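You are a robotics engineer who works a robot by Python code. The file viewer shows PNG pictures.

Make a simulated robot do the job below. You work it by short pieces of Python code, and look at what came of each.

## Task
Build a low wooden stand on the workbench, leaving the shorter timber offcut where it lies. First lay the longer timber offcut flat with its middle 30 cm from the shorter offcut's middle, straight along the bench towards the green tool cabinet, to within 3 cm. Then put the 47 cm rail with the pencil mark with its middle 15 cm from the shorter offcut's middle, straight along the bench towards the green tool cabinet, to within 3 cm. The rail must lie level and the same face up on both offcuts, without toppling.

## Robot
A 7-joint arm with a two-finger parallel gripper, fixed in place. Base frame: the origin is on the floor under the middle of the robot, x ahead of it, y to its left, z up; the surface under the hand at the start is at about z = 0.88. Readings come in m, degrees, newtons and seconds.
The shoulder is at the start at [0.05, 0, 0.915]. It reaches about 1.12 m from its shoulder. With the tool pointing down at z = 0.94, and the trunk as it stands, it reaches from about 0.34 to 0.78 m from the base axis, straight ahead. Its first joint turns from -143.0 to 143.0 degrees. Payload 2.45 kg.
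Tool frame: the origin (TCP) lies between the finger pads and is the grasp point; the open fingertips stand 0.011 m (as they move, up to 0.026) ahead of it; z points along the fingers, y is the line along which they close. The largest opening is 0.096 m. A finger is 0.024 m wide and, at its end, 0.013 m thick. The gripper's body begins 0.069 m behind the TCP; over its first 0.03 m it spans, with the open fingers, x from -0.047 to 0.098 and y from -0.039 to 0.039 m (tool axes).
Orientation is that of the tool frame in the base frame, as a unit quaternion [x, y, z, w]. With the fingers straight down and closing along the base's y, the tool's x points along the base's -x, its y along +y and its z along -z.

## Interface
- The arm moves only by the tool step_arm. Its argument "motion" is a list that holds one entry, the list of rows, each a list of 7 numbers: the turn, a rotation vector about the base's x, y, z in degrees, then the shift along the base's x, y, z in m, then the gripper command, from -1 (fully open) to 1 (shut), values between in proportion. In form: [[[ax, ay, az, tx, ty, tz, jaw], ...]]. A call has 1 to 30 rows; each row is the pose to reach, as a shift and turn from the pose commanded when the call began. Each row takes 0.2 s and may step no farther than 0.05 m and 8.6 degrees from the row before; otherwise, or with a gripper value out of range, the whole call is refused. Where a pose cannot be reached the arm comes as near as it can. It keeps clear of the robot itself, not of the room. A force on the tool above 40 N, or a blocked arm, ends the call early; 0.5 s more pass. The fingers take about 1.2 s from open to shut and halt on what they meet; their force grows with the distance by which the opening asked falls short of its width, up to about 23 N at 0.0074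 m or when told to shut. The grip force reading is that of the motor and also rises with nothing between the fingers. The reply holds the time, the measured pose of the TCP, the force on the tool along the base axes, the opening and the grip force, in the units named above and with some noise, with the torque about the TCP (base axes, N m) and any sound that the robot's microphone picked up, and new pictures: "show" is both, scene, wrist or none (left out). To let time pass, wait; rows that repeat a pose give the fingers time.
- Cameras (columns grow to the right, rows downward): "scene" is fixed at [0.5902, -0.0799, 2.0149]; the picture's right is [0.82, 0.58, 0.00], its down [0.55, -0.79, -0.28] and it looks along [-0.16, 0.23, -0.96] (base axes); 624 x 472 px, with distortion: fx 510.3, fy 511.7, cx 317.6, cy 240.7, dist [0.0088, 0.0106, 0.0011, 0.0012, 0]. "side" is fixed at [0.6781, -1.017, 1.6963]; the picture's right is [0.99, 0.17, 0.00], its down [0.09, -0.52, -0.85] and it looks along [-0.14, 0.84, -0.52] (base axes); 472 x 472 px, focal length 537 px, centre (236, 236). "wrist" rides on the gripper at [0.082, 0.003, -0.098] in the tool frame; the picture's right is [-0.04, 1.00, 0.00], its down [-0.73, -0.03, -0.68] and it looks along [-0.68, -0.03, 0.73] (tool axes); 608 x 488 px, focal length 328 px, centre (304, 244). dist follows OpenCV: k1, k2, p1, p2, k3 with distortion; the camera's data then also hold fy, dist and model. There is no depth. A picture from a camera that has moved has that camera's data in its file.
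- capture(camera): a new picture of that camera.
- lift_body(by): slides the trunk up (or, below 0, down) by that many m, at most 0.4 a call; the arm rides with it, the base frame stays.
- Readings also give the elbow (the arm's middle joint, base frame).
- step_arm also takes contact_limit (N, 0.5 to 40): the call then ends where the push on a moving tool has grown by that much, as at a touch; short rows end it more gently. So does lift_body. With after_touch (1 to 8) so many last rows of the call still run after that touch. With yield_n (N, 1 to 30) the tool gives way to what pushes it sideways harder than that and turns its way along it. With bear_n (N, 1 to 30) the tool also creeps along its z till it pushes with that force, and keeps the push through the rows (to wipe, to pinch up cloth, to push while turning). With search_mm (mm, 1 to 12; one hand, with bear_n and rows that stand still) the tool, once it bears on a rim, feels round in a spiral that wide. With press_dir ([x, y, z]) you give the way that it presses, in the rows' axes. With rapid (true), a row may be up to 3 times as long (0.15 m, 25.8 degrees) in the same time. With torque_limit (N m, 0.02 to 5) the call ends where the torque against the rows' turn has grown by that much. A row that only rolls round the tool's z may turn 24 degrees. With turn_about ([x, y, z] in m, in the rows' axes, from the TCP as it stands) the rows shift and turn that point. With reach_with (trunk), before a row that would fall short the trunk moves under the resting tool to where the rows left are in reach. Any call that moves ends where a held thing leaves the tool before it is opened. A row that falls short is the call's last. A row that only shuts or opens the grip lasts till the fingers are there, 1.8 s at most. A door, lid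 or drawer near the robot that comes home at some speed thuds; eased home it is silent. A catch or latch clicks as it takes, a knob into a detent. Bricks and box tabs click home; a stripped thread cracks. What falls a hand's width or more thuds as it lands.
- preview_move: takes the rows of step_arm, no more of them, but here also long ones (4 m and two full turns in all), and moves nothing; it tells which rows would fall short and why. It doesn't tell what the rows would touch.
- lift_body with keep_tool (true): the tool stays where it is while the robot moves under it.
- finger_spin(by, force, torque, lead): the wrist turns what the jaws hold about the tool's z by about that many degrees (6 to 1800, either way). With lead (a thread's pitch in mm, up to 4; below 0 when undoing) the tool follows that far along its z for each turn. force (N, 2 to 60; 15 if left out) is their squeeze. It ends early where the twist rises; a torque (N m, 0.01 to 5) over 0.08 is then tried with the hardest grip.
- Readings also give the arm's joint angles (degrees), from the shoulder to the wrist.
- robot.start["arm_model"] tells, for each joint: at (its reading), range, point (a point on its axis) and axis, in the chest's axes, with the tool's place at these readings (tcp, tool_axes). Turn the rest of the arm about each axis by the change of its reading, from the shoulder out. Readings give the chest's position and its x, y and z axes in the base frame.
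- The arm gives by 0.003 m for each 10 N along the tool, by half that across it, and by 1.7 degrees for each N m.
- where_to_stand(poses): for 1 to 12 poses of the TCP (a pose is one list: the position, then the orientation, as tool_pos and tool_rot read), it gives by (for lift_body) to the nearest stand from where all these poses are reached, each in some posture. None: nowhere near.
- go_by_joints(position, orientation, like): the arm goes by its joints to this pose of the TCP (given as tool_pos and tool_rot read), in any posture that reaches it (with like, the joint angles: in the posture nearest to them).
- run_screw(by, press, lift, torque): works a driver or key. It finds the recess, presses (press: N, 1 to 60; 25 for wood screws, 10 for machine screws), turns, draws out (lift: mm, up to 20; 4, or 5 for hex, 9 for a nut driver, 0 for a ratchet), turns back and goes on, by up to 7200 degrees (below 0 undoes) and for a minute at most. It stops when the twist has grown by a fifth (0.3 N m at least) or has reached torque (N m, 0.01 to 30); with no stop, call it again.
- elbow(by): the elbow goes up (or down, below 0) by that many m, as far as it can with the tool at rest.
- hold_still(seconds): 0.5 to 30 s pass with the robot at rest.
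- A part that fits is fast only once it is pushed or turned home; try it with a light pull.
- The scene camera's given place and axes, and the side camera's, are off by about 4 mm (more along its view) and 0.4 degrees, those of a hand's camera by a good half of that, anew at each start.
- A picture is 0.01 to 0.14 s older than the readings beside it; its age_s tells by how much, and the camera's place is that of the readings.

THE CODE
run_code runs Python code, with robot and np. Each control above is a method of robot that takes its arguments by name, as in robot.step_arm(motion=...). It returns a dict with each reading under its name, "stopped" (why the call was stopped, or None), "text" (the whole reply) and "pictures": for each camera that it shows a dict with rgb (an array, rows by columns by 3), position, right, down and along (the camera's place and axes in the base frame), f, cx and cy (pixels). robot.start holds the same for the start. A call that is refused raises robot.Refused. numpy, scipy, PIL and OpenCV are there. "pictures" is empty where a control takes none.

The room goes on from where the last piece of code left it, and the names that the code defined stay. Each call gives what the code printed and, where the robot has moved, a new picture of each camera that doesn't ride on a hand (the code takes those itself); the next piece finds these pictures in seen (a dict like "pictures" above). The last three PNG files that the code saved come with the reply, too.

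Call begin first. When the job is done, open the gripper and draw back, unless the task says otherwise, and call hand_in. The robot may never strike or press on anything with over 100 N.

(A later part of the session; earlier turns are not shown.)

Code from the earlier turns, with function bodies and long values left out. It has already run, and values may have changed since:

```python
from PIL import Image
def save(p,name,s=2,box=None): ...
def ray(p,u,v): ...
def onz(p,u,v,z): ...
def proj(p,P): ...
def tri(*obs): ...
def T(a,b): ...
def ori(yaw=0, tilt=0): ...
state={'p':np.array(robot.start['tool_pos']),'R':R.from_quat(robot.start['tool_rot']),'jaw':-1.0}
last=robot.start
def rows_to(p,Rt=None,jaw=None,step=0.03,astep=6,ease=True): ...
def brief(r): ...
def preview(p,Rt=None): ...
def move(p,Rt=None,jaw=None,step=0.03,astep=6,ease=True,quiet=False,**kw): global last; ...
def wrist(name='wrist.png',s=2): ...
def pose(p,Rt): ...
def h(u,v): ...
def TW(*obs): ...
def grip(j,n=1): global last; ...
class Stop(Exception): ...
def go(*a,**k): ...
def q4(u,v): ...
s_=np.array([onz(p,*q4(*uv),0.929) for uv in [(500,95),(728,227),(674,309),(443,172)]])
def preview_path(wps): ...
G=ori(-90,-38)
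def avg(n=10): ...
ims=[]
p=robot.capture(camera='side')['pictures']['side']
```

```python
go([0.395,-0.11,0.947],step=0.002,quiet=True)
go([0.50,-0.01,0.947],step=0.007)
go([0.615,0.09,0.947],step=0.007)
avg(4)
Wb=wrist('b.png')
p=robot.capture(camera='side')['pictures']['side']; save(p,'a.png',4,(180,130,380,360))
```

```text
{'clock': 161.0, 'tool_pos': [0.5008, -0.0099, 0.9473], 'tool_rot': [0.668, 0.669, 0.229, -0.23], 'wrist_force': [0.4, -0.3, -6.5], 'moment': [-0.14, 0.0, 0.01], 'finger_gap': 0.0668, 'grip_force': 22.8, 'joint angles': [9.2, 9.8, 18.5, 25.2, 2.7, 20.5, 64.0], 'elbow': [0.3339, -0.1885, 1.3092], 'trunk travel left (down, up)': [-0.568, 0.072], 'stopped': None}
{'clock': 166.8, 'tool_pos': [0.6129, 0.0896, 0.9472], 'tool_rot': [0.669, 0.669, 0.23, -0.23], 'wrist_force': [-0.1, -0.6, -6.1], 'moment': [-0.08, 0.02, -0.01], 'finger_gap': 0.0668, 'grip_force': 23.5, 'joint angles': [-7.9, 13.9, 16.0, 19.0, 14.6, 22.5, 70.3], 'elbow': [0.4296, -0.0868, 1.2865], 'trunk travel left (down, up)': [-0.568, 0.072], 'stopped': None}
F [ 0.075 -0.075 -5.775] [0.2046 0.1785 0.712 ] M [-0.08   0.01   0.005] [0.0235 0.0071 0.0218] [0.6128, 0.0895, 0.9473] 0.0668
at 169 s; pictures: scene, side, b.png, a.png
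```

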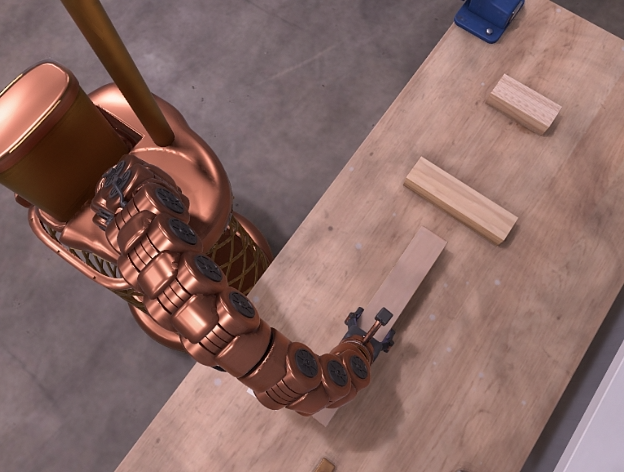

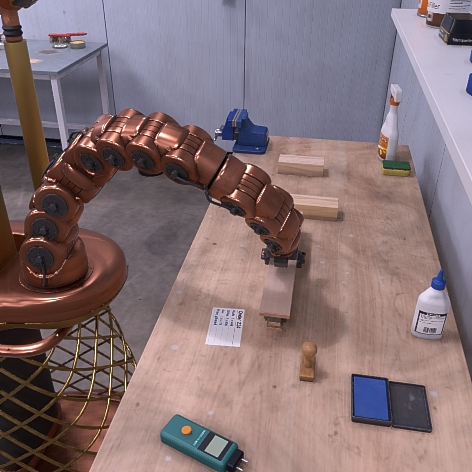

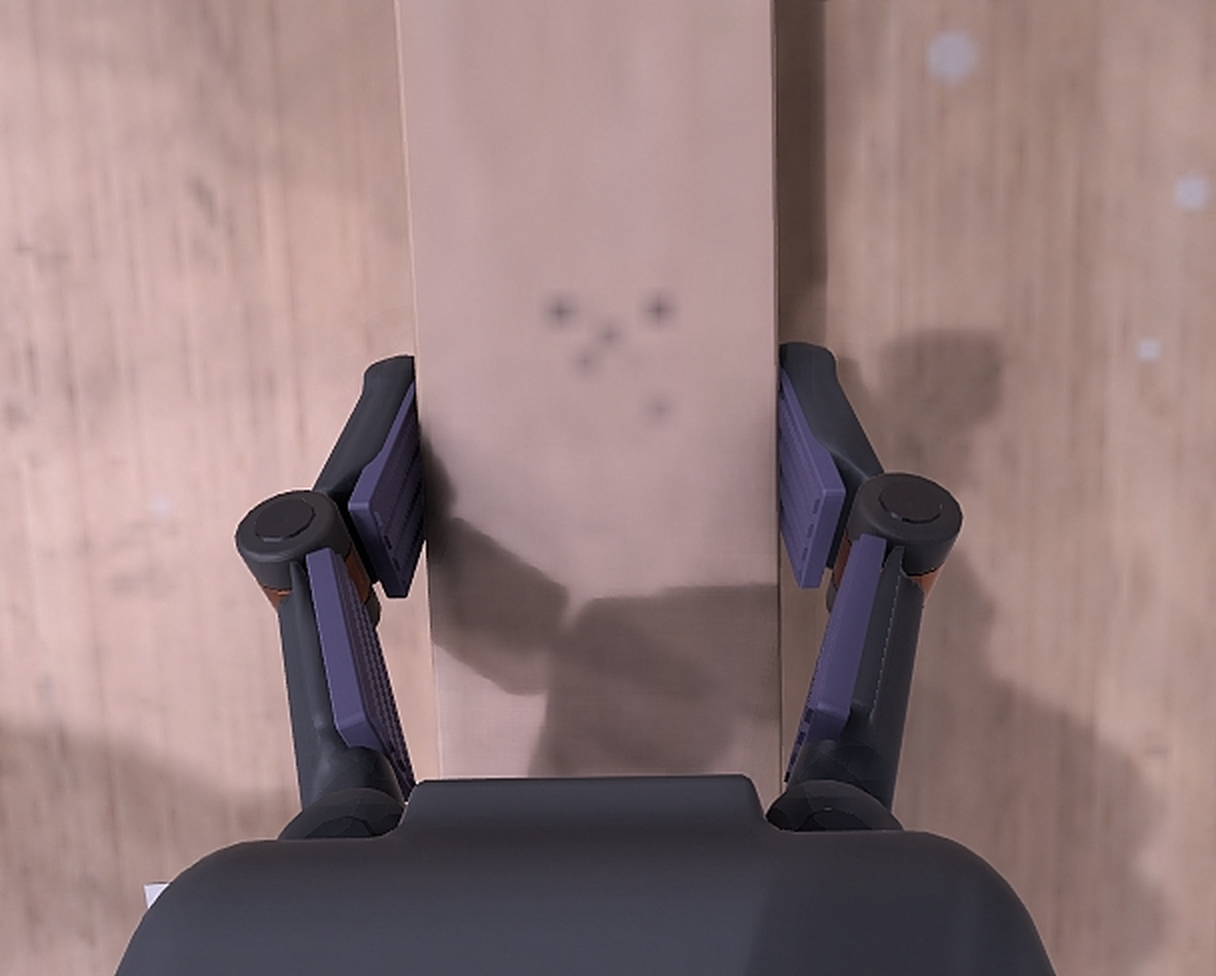

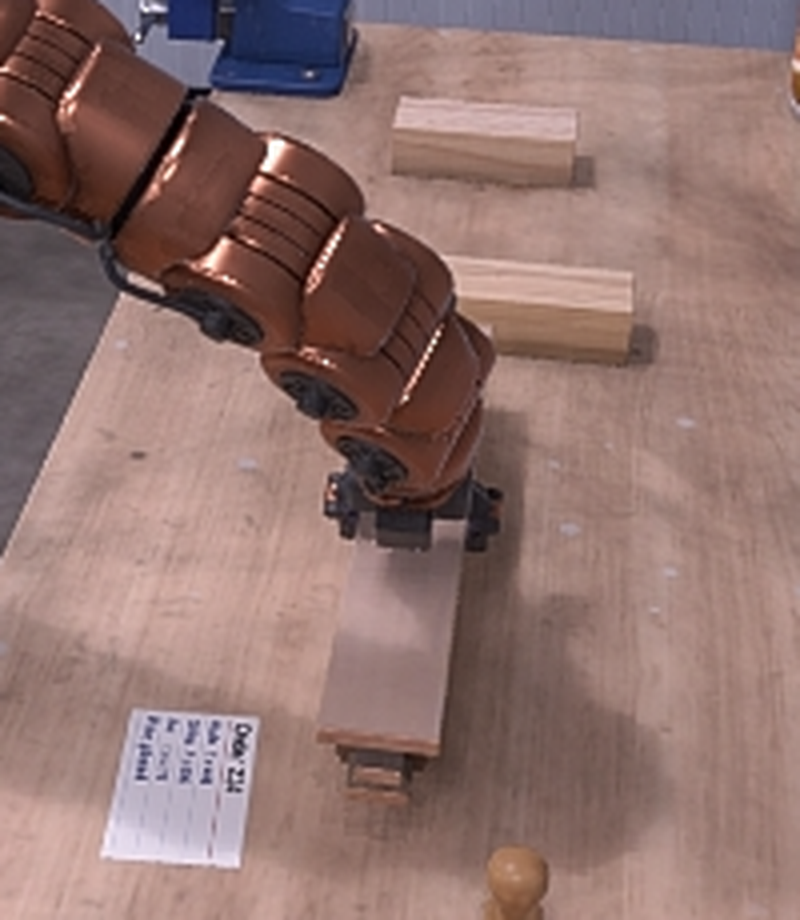

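```python
preview_path([([0.616,0.09,0.997],G),([0.616,0.25,0.997],G),([0.616,0.42,0.997],G),([0.616,0.52,0.997],G),([0.616,0.589,0.997],G),([0.616,0.589,0.972],G)])
go([0.616,0.12,0.997],step=0.005)
go([0.616,0.42,0.997],step=0.007)
avg(3)
Wb=wrist('b.png')
p=robot.capture(camera='side')['pictures']['side']; save(p,'a.png',4,(180,100,380,300))
```

```text
every row is in reach
{'clock': 172.2, 'tool_pos': [0.6167, 0.1195, 0.9975], 'tool_rot': [0.669, 0.669, 0.23, -0.23], 'wrist_force': [-0.8, 0.0, -6.4], 'moment': [-0.11, 0.01, 0.02], 'finger_gap': 0.0668, 'grip_force': 22.9, 'joint angles': [-9.4, 12.8, 14.0, 18.4, 16.9, 23.6, 75.8], 'elbow': [0.4178, -0.0669, 1.3152], 'trunk travel left (down, up)': [-0.568, 0.072], 'stopped': None}
{'clock': 183.7, 'tool_pos': [0.6165, 0.4192, 0.9972], 'tool_rot': [0.669, 0.669, 0.23, -0.229], 'wrist_force': [-0.8, -0.4, -5.3], 'moment': [-0.09, 0.0, -0.02], 'finger_gap': 0.0668, 'grip_force': 22.5, 'joint angles': [-28.9, 16.3, 4.7, 14.8, 33.5, 20.3, 97.1], 'elbow': [0.4303, 0.1592, 1.2943], 'trunk travel left (down, up)': [-0.568, 0.072], 'stopped': None}
F [ 0.0667 -0.0333 -5.7333] [0.5185 0.17   0.17  ] M [-0.0933  0.0067  0.0067] [0.0047 0.0287 0.0125] [0.6164, 0.4189, 0.9971] 0.0668
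at 185 s; pictures: scene, side, b.png, a.png
```

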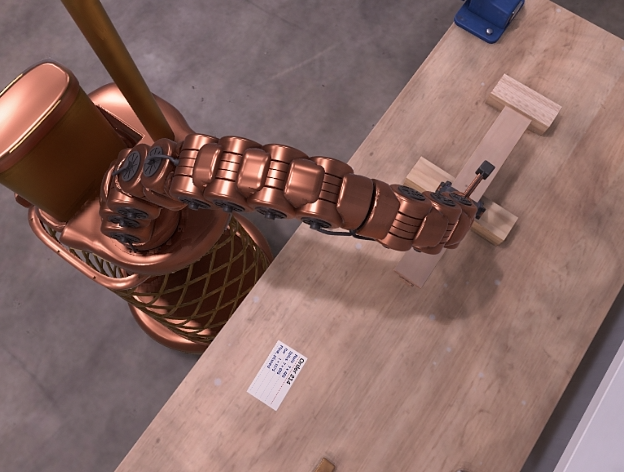

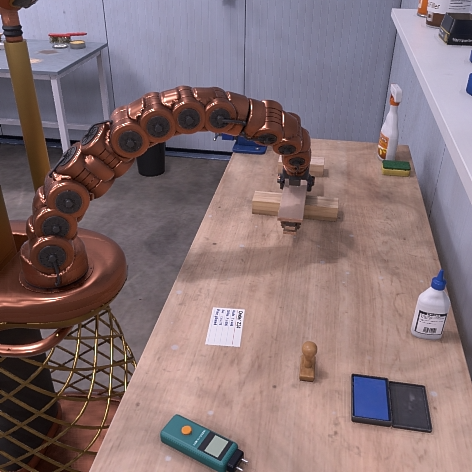

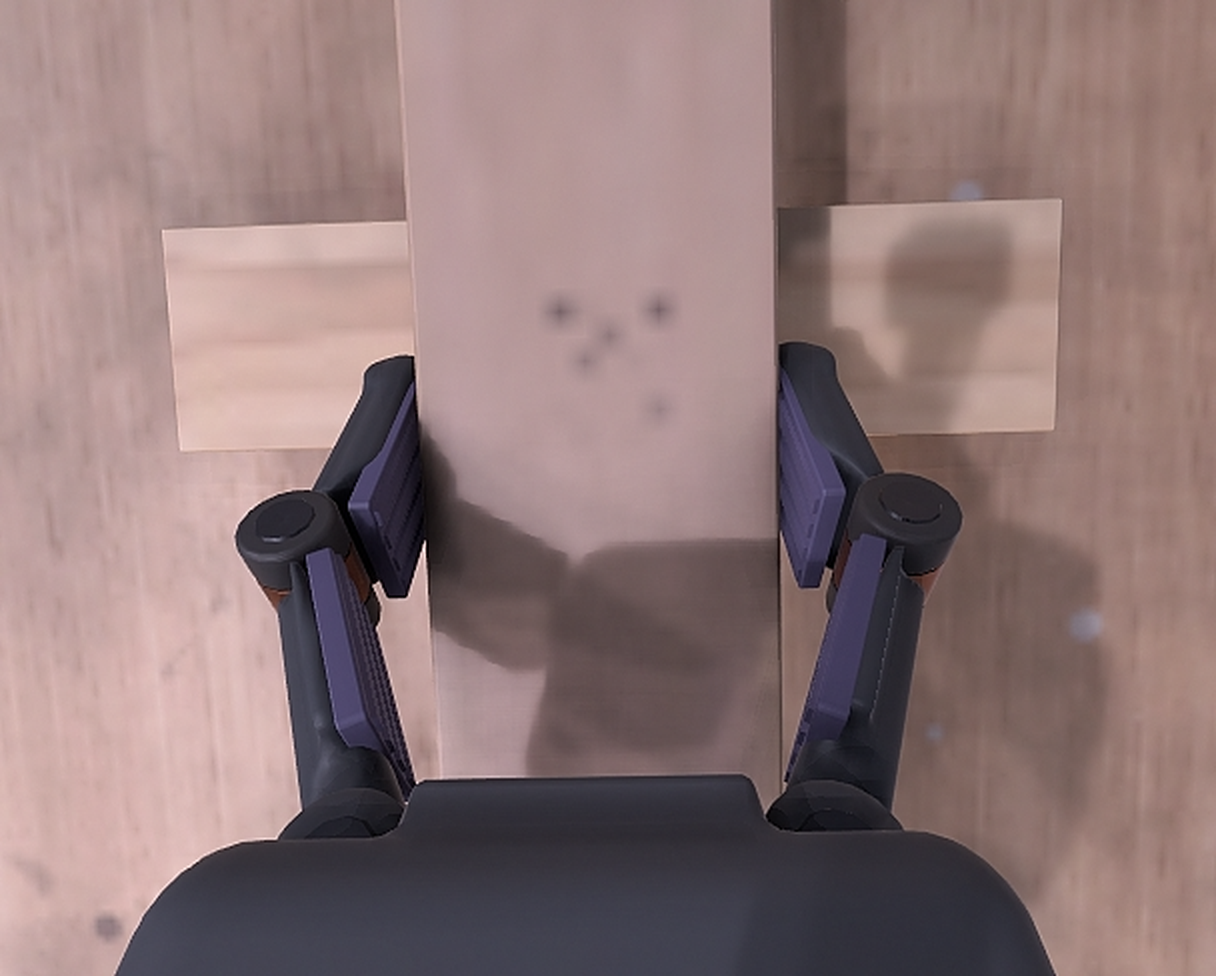

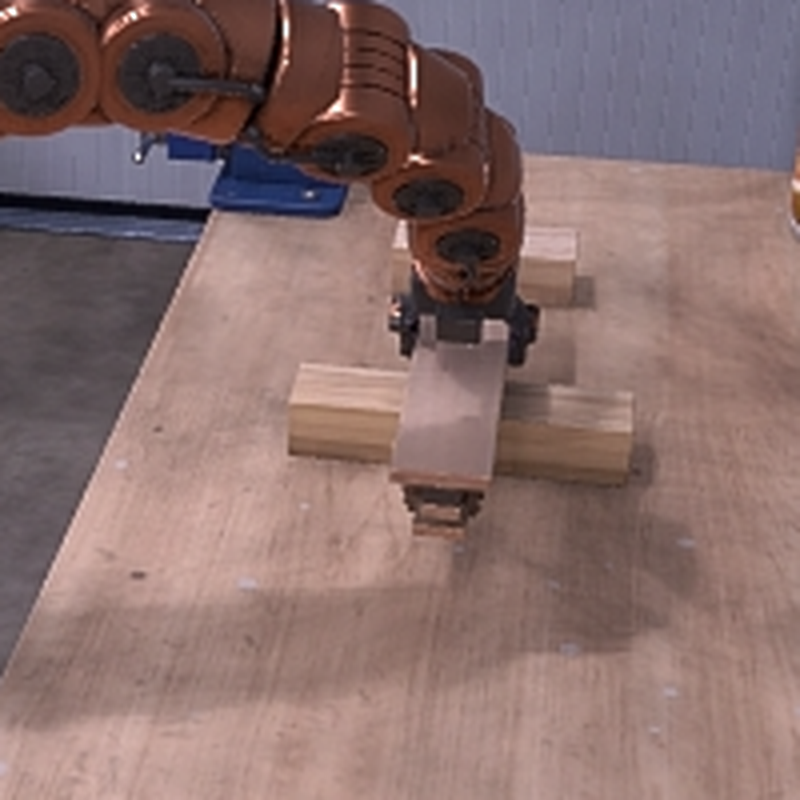

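```python
Lc=np.array([onz(Wb,*h(*uv),0.929) for uv in [(163,230),(1061,199),(1054,429),(181,450)]]); print(Lc,Lc.mean(0))
go([0.616,0.589,0.997],step=0.005,contact_limit=4)
avg(2)
r=move([0.616,0.589,0.970],step=0.0012,ease=False,contact_limit=6)
avg(3)
Wb=wrist('b.png')
p=robot.capture(camera='side')['pictures']['side']; save(p,'a.png',5,(210,90,370,250))
```

```text
[[0.487  0.4866 0.929 ]
 [0.7456 0.4851 0.929 ]
 [0.7453 0.4203 0.929 ]
 [0.4866 0.4222 0.929 ]] [0.6161 0.4535 0.929 ]
{'clock': 194.6, 'tool_pos': [0.6161, 0.589, 0.9974], 'tool_rot': [0.669, 0.669, 0.23, -0.229], 'wrist_force': [0.3, 0.8, -6.2], 'moment': [-0.08, 0.0, -0.01], 'finger_gap': 0.0668, 'grip_force': 23.5, 'joint angles': [-34.6, 23.6, -0.8, 3.7, 31.9, 24.2, 122.3], 'elbow': [0.4421, 0.2791, 1.2157], 'trunk travel left (down, up)': [-0.568, 0.072], 'stopped': None}
F [-0.45 -0.2  -6.45] [0.05 0.4  0.25] M [-0.1    0.015 -0.015] [0.01  0.025 0.035] [0.6162, 0.5888, 0.9971] 0.0668
!! clock: 200.5
tool_pos: [0.6169, 0.588, 0.9751]
tool_rot: [0.669, 0.669, 0.23, -0.229]
wrist_force: [-0.2, -0.1, -4.3]
moment: [0.01, -0.03, 0.03]
finger_gap: 0.0668
grip_force: 22.8
joint angles: [-34.3, 23.7, -0.9, 4.7, 32.7, 23.0, 119.9]
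elbow: [0.4407, 0.278, 1.2082]
joints allow a turn about the tool's z of: [50.0, -310.0]
trunk travel left (down, up): [-0.568, 0.072]
chest position: [-0.0001, 0.0002, 0.9921]
chest axes: [[1.0, 0.0, -0.0002], [0.0, 1.0, -0.0004], [0.0002, 0.0004, 1.0]]
stopped in row 22: the force on the tool changed by as much as was asked; the commanded pose now lies on the row's line, as far along as the tool got
F [ 0.3333 -0.7333 -4.9667] [0.1247 0.6182 0.8957] M [-0.1233 -0.0333  0.0333] [0.0205 0.0047 0.0236] [0.6168, 0.5883, 0.9752] 0.0668
at 202 s; pictures: scene, side, b.png, a.png
```

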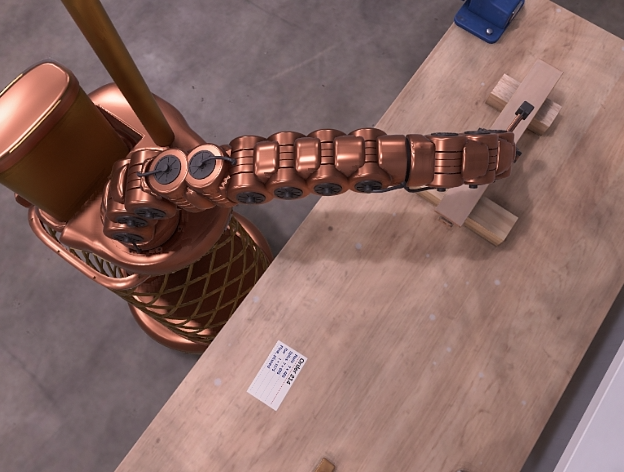

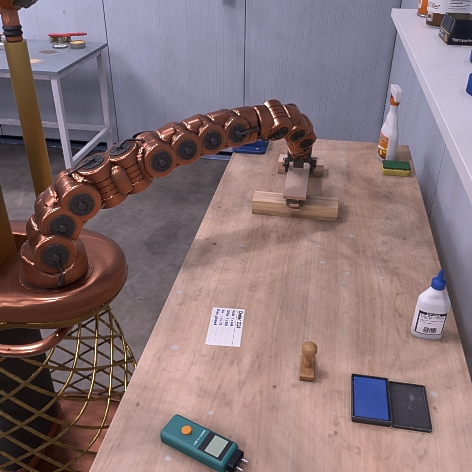

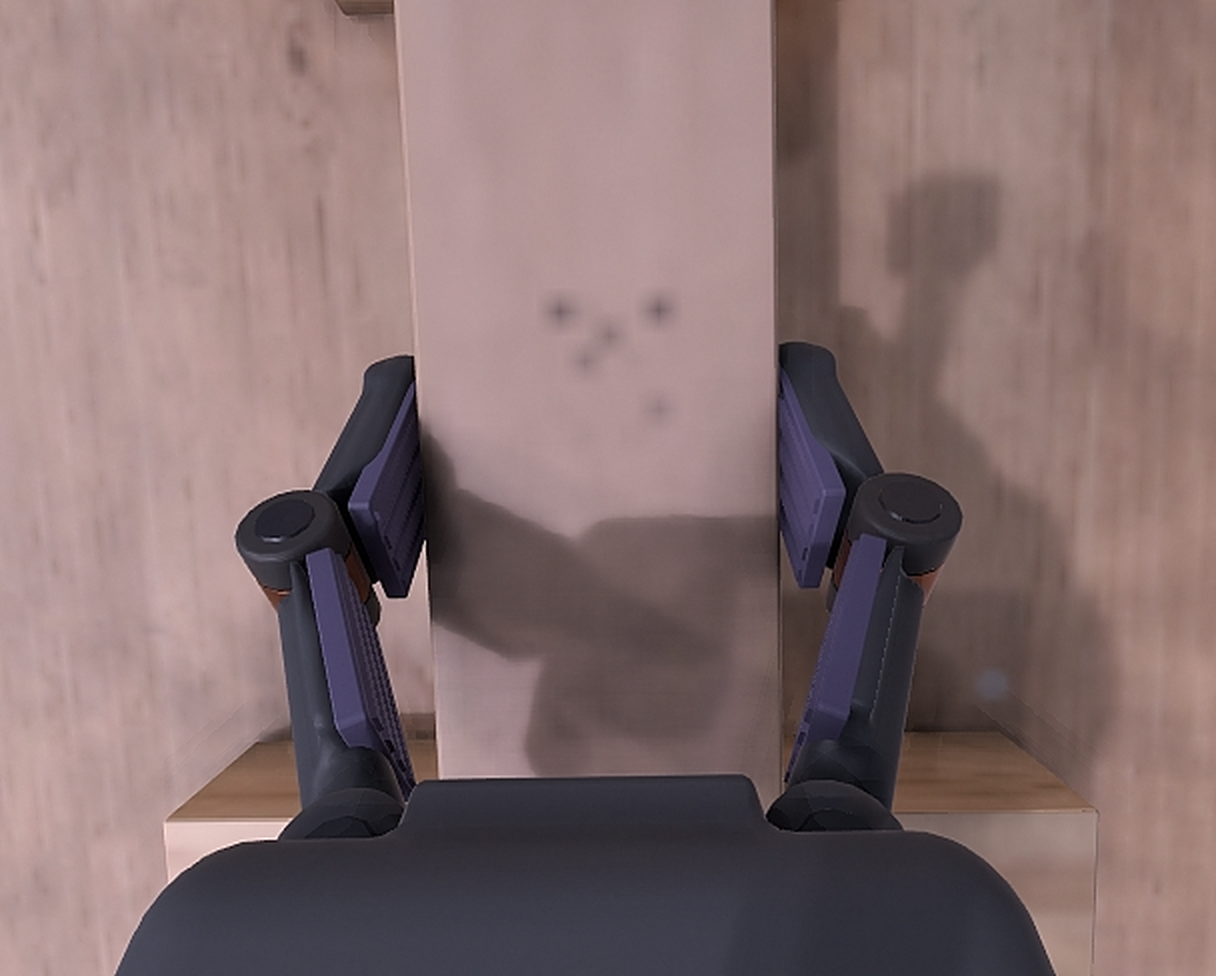

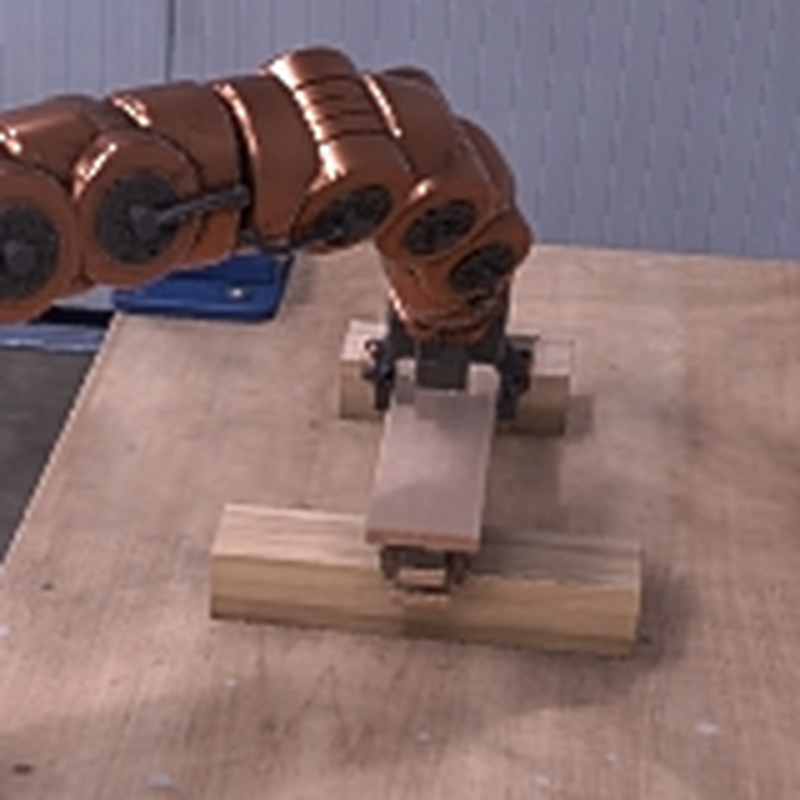

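```python
for i in range(6):
    go(state['p']+[0,0,-0.0005],quiet=True)
    F,M=avg(2)
    if F[2]>-1.5: break
preview_path([(state['p']+[0,-0.03,0.04],G),(state['p']+[-0.01,-0.07,0.09],G)])
```

```text
F [ 0.85  0.25 -2.55] [0.35 0.15 0.25] M [-0.035  0.025  0.02 ] [0.005 0.005 0.07 ] [0.6151, 0.5889, 0.9764] 0.0668
F [-0.05 -0.3  -2.45] [0.25 0.1  0.35] M [ 0.005 -0.02   0.04 ] [0.025 0.03  0.17 ] [0.6151, 0.5888, 0.9764] 0.0668
F [-0.15 -0.7  -2.2 ] [0.55 0.8  0.1 ] M [-0.005 -0.035 -0.07 ] [0.035 0.015 0.03 ] [0.6151, 0.5888, 0.9764] 0.0668
F [-0.4  -0.5  -0.05] [0.1  0.5  0.25] M [ 0.02  0.   -0.01] [0.01 0.01 0.04] [0.6151, 0.5888, 0.9764] 0.0668
every row is in reach
at 207 s; pictures: scene, side
```

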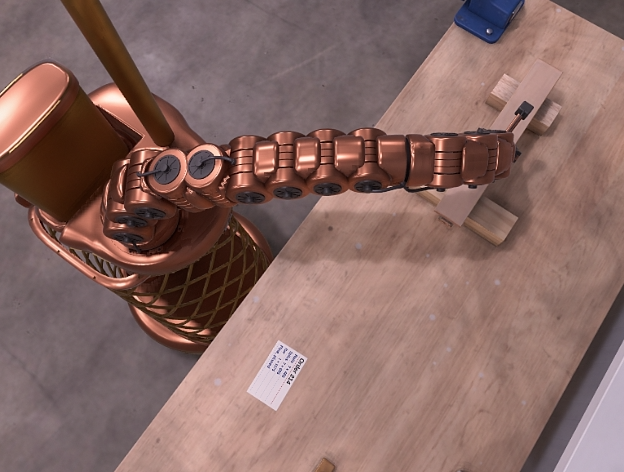

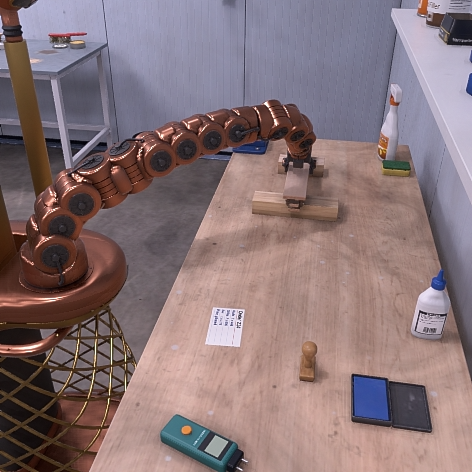

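```python
grip(-0.55); brief(grip(-1.0,2))
P=state['p'].copy()
go(P+[0,-0.03,0.04],step=0.008,contact_limit=4)
go(P+[-0.01,-0.08,0.10],step=0.02)
robot.hold_still(seconds=0.5)
W13=wrist('b.png')
r=preview([0.48,0.12,1.13],ori(-90,-15))
if 'every row' in r['text']: go([0.48,0.12,1.13],ori(-90,-15),step=0.03)
robot.hold_still(seconds=2)
pS=robot.capture(camera='scene')['pictures']['scene']; save(pS,'a.png',4,(380,40,600,260))
pD=robot.capture(camera='side')['pictures']['side']; save(pD,'c.png',7,(235,120,365,235))
```

```text
{'clock': 209.4, 'tool_pos': [0.6152, 0.589, 0.9762], 'tool_rot': [0.668, 0.669, 0.231, -0.229], 'wrist_force': [-0.2, 0.4, 0.3], 'moment': [-0.01, 0.03, -0.01], 'finger_gap': 0.0963, 'grip_force': 0.0, 'joint angles': [-34.4, 23.7, -0.9, 4.7, 32.7, 23.0, 120.0], 'elbow': [0.4384, 0.2818, 1.2088], 'trunk travel left (down, up)': [-0.568, 0.072], 'stopped': None}
{'clock': 212.2, 'tool_pos': [0.6166, 0.5594, 1.0121], 'tool_rot': [0.668, 0.669, 0.229, -0.229], 'wrist_force': [0.5, 0.3, -1.2], 'moment': [-0.02, -0.02, 0.01], 'finger_gap': 0.0963, 'grip_force': 0.1, 'joint angles': [-33.5, 21.5, -0.2, 6.3, 32.9, 23.4, 117.9], 'elbow': [0.4378, 0.2584, 1.2446], 'trunk travel left (down, up)': [-0.568, 0.072], 'stopped': None}
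{'clock': 213.6, 'tool_pos': [0.6045, 0.507, 1.0744], 'tool_rot': [0.669, 0.669, 0.23, -0.228], 'wrist_force': [-0.2, 0.7, 0.0], 'moment': [-0.02, 0.02, -0.03], 'finger_gap': 0.0963, 'grip_force': 0.0, 'joint angles': [-31.9, 17.9, 1.0, 8.8, 32.5, 24.2, 115.2], 'elbow': [0.4182, 0.2182, 1.307], 'trunk travel left (down, up)': [-0.568, 0.072], 'stopped': None}
every row is in reach
{'clock': 218.1, 'tool_pos': [0.4799, 0.1204, 1.1311], 'tool_rot': [0.701, 0.7, 0.095, -0.094], 'wrist_force': [0.5, 0.4, -0.3], 'moment': [0.01, -0.01, 0.01], 'finger_gap': 0.0963, 'grip_force': 0.0, 'joint angles': [-7.4, 3.5, 1.7, 21.9, 12.0, 26.6, 94.9], 'elbow': [0.2581, 0.0115, 1.452], 'trunk travel left (down, up)': [-0.568, 0.072], 'stopped': None}
at 220 s; pictures: scene, side, b.png, a.png, c.png
```

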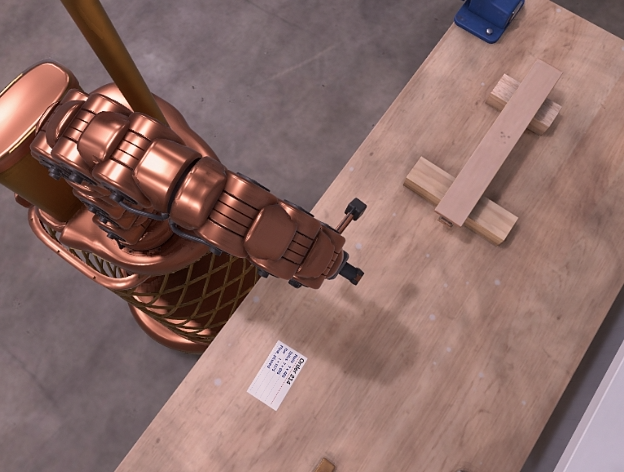

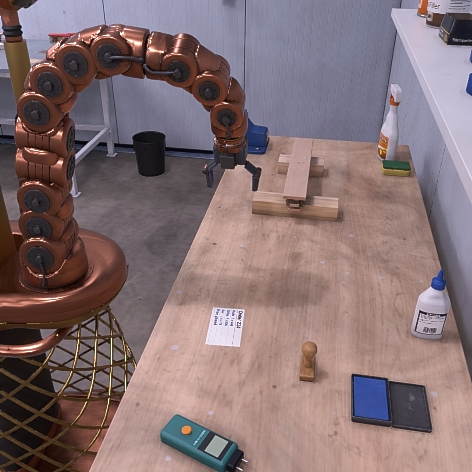

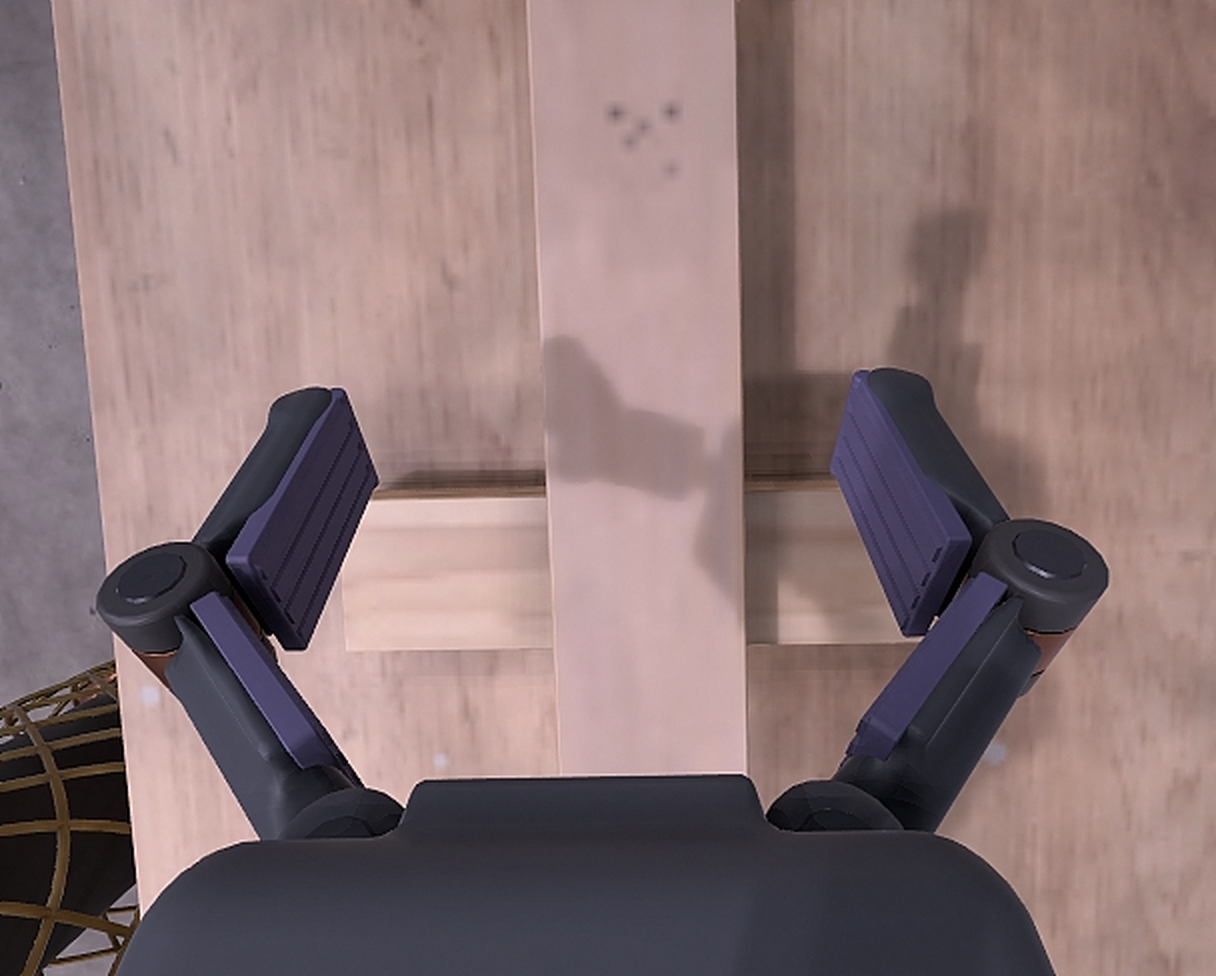

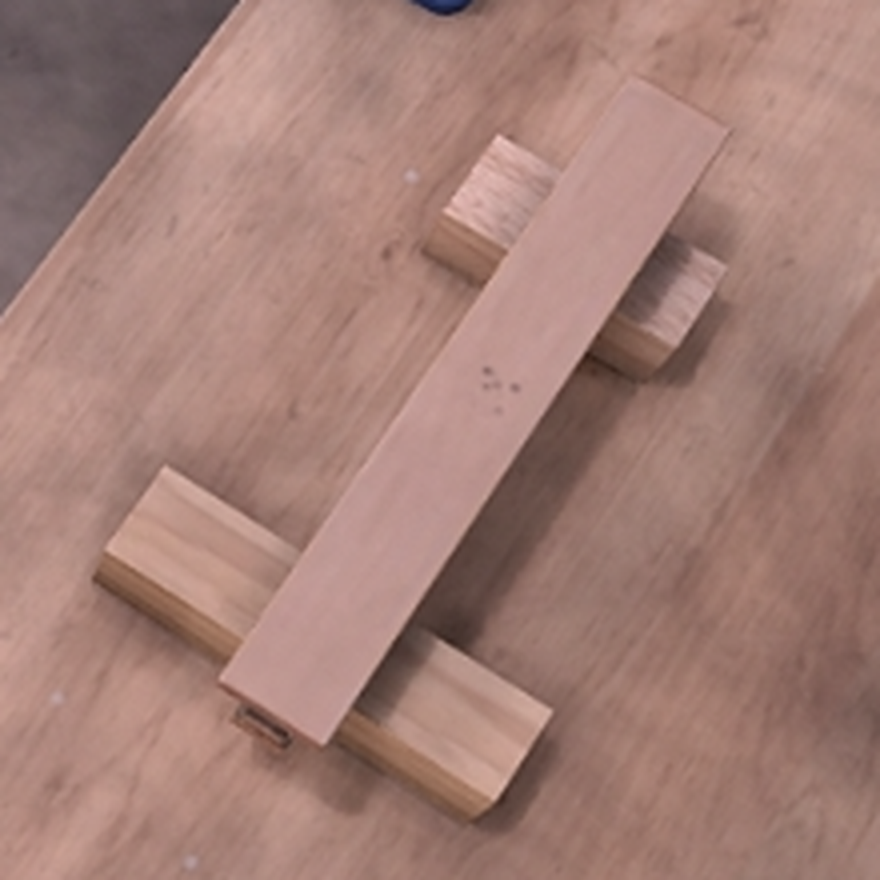

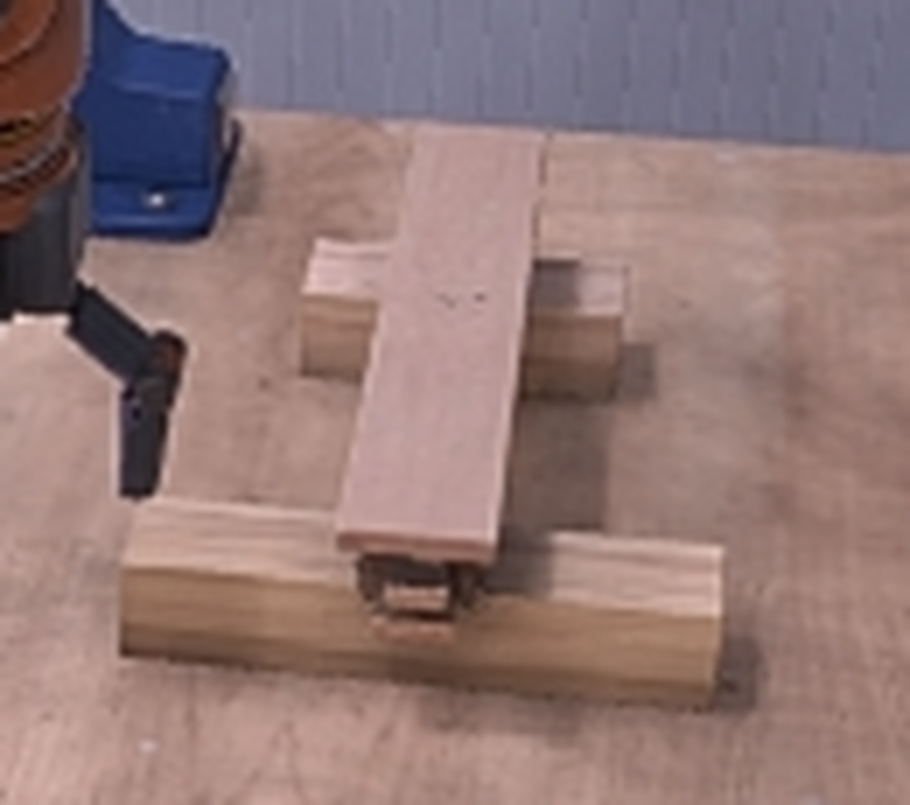

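```python
def q4(u,v): return (380+(u+.5)/4-.5,40+(v+.5)/4-.5)
def q7(u,v): return (235+(u+.5)/7-.5,120+(v+.5)/7-.5)
s2=np.array([onz(pS,*q4(*uv),0.929) for uv in [(500,135),(728,267),(674,349),(443,212)]]).mean(0)
l2=np.array([onz(pS,*q4(*uv),0.929) for uv in [(166,465),(553,711),(493,803),(104,551)]]).mean(0)
rc=[(631,75),(729,130),(326,742),(222,679)]
r2=np.array([onz(pS,*q4(*uv),0.981) for uv in rc]); print(r2)
print('short',s2,'moved',s2-s_.mean(0)); print('long-short',l2-s2); print('rail-short',r2.mean(0)-s2)
for a,b in zip(rc,[(414,126),(544,133),(496,543),(337,532)]): print(tri((pS,*q4(*a)),(pD,*q7(*b))))
for a,b in zip([(500,135),(728,267),(166,465),(553,711)],[(317,240),(628,264),(143,499),(724,547)]): print('offcut top',tri((pS,*q4(*a)),(pD,*q7(*b))))
```

```text
[[0.5817 0.8267 0.981 ]
 [0.6458 0.8263 0.981 ]
 [0.6462 0.3706 0.981 ]
 [0.5826 0.3691 0.981 ]]
short [0.6138 0.7553 0.929 ] moved [0. 0. 0.]
long-short [ 0.0008 -0.3047  0.    ]
rail-short [ 0.0002 -0.1572  0.052 ]
(array([0.5767, 0.8181, 0.99  ]), [0.005131898590676894, 0.005131898590676747])
(array([0.6415, 0.8168, 0.9911]), [0.0037568740270591907, 0.0037568740270594496])
(array([0.6436, 0.3683, 0.9856]), [0.0023732903439612394, 0.0023732903439609497])
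(array([0.5794, 0.3667, 0.9857]), [0.003276438159112026, 0.003276438159111933])
offcut top (array([0.5324, 0.7803, 0.9397]), [0.00467127328868909, 0.004671273288689126])
offcut top (array([0.6886, 0.7798, 0.9383]), [0.002748459203436621, 0.0027484592034370072])
offcut top (array([0.4837, 0.4819, 0.9353]), [0.00363760795508724, 0.003637607955087121])
offcut top (array([0.7397, 0.4779, 0.9363]), [0.0025474303951298627, 0.0025474303951300956])
at 220 s; pictures: none, as the robot has not moved
```

Request:
hand_in()

```text
Handed in.
```

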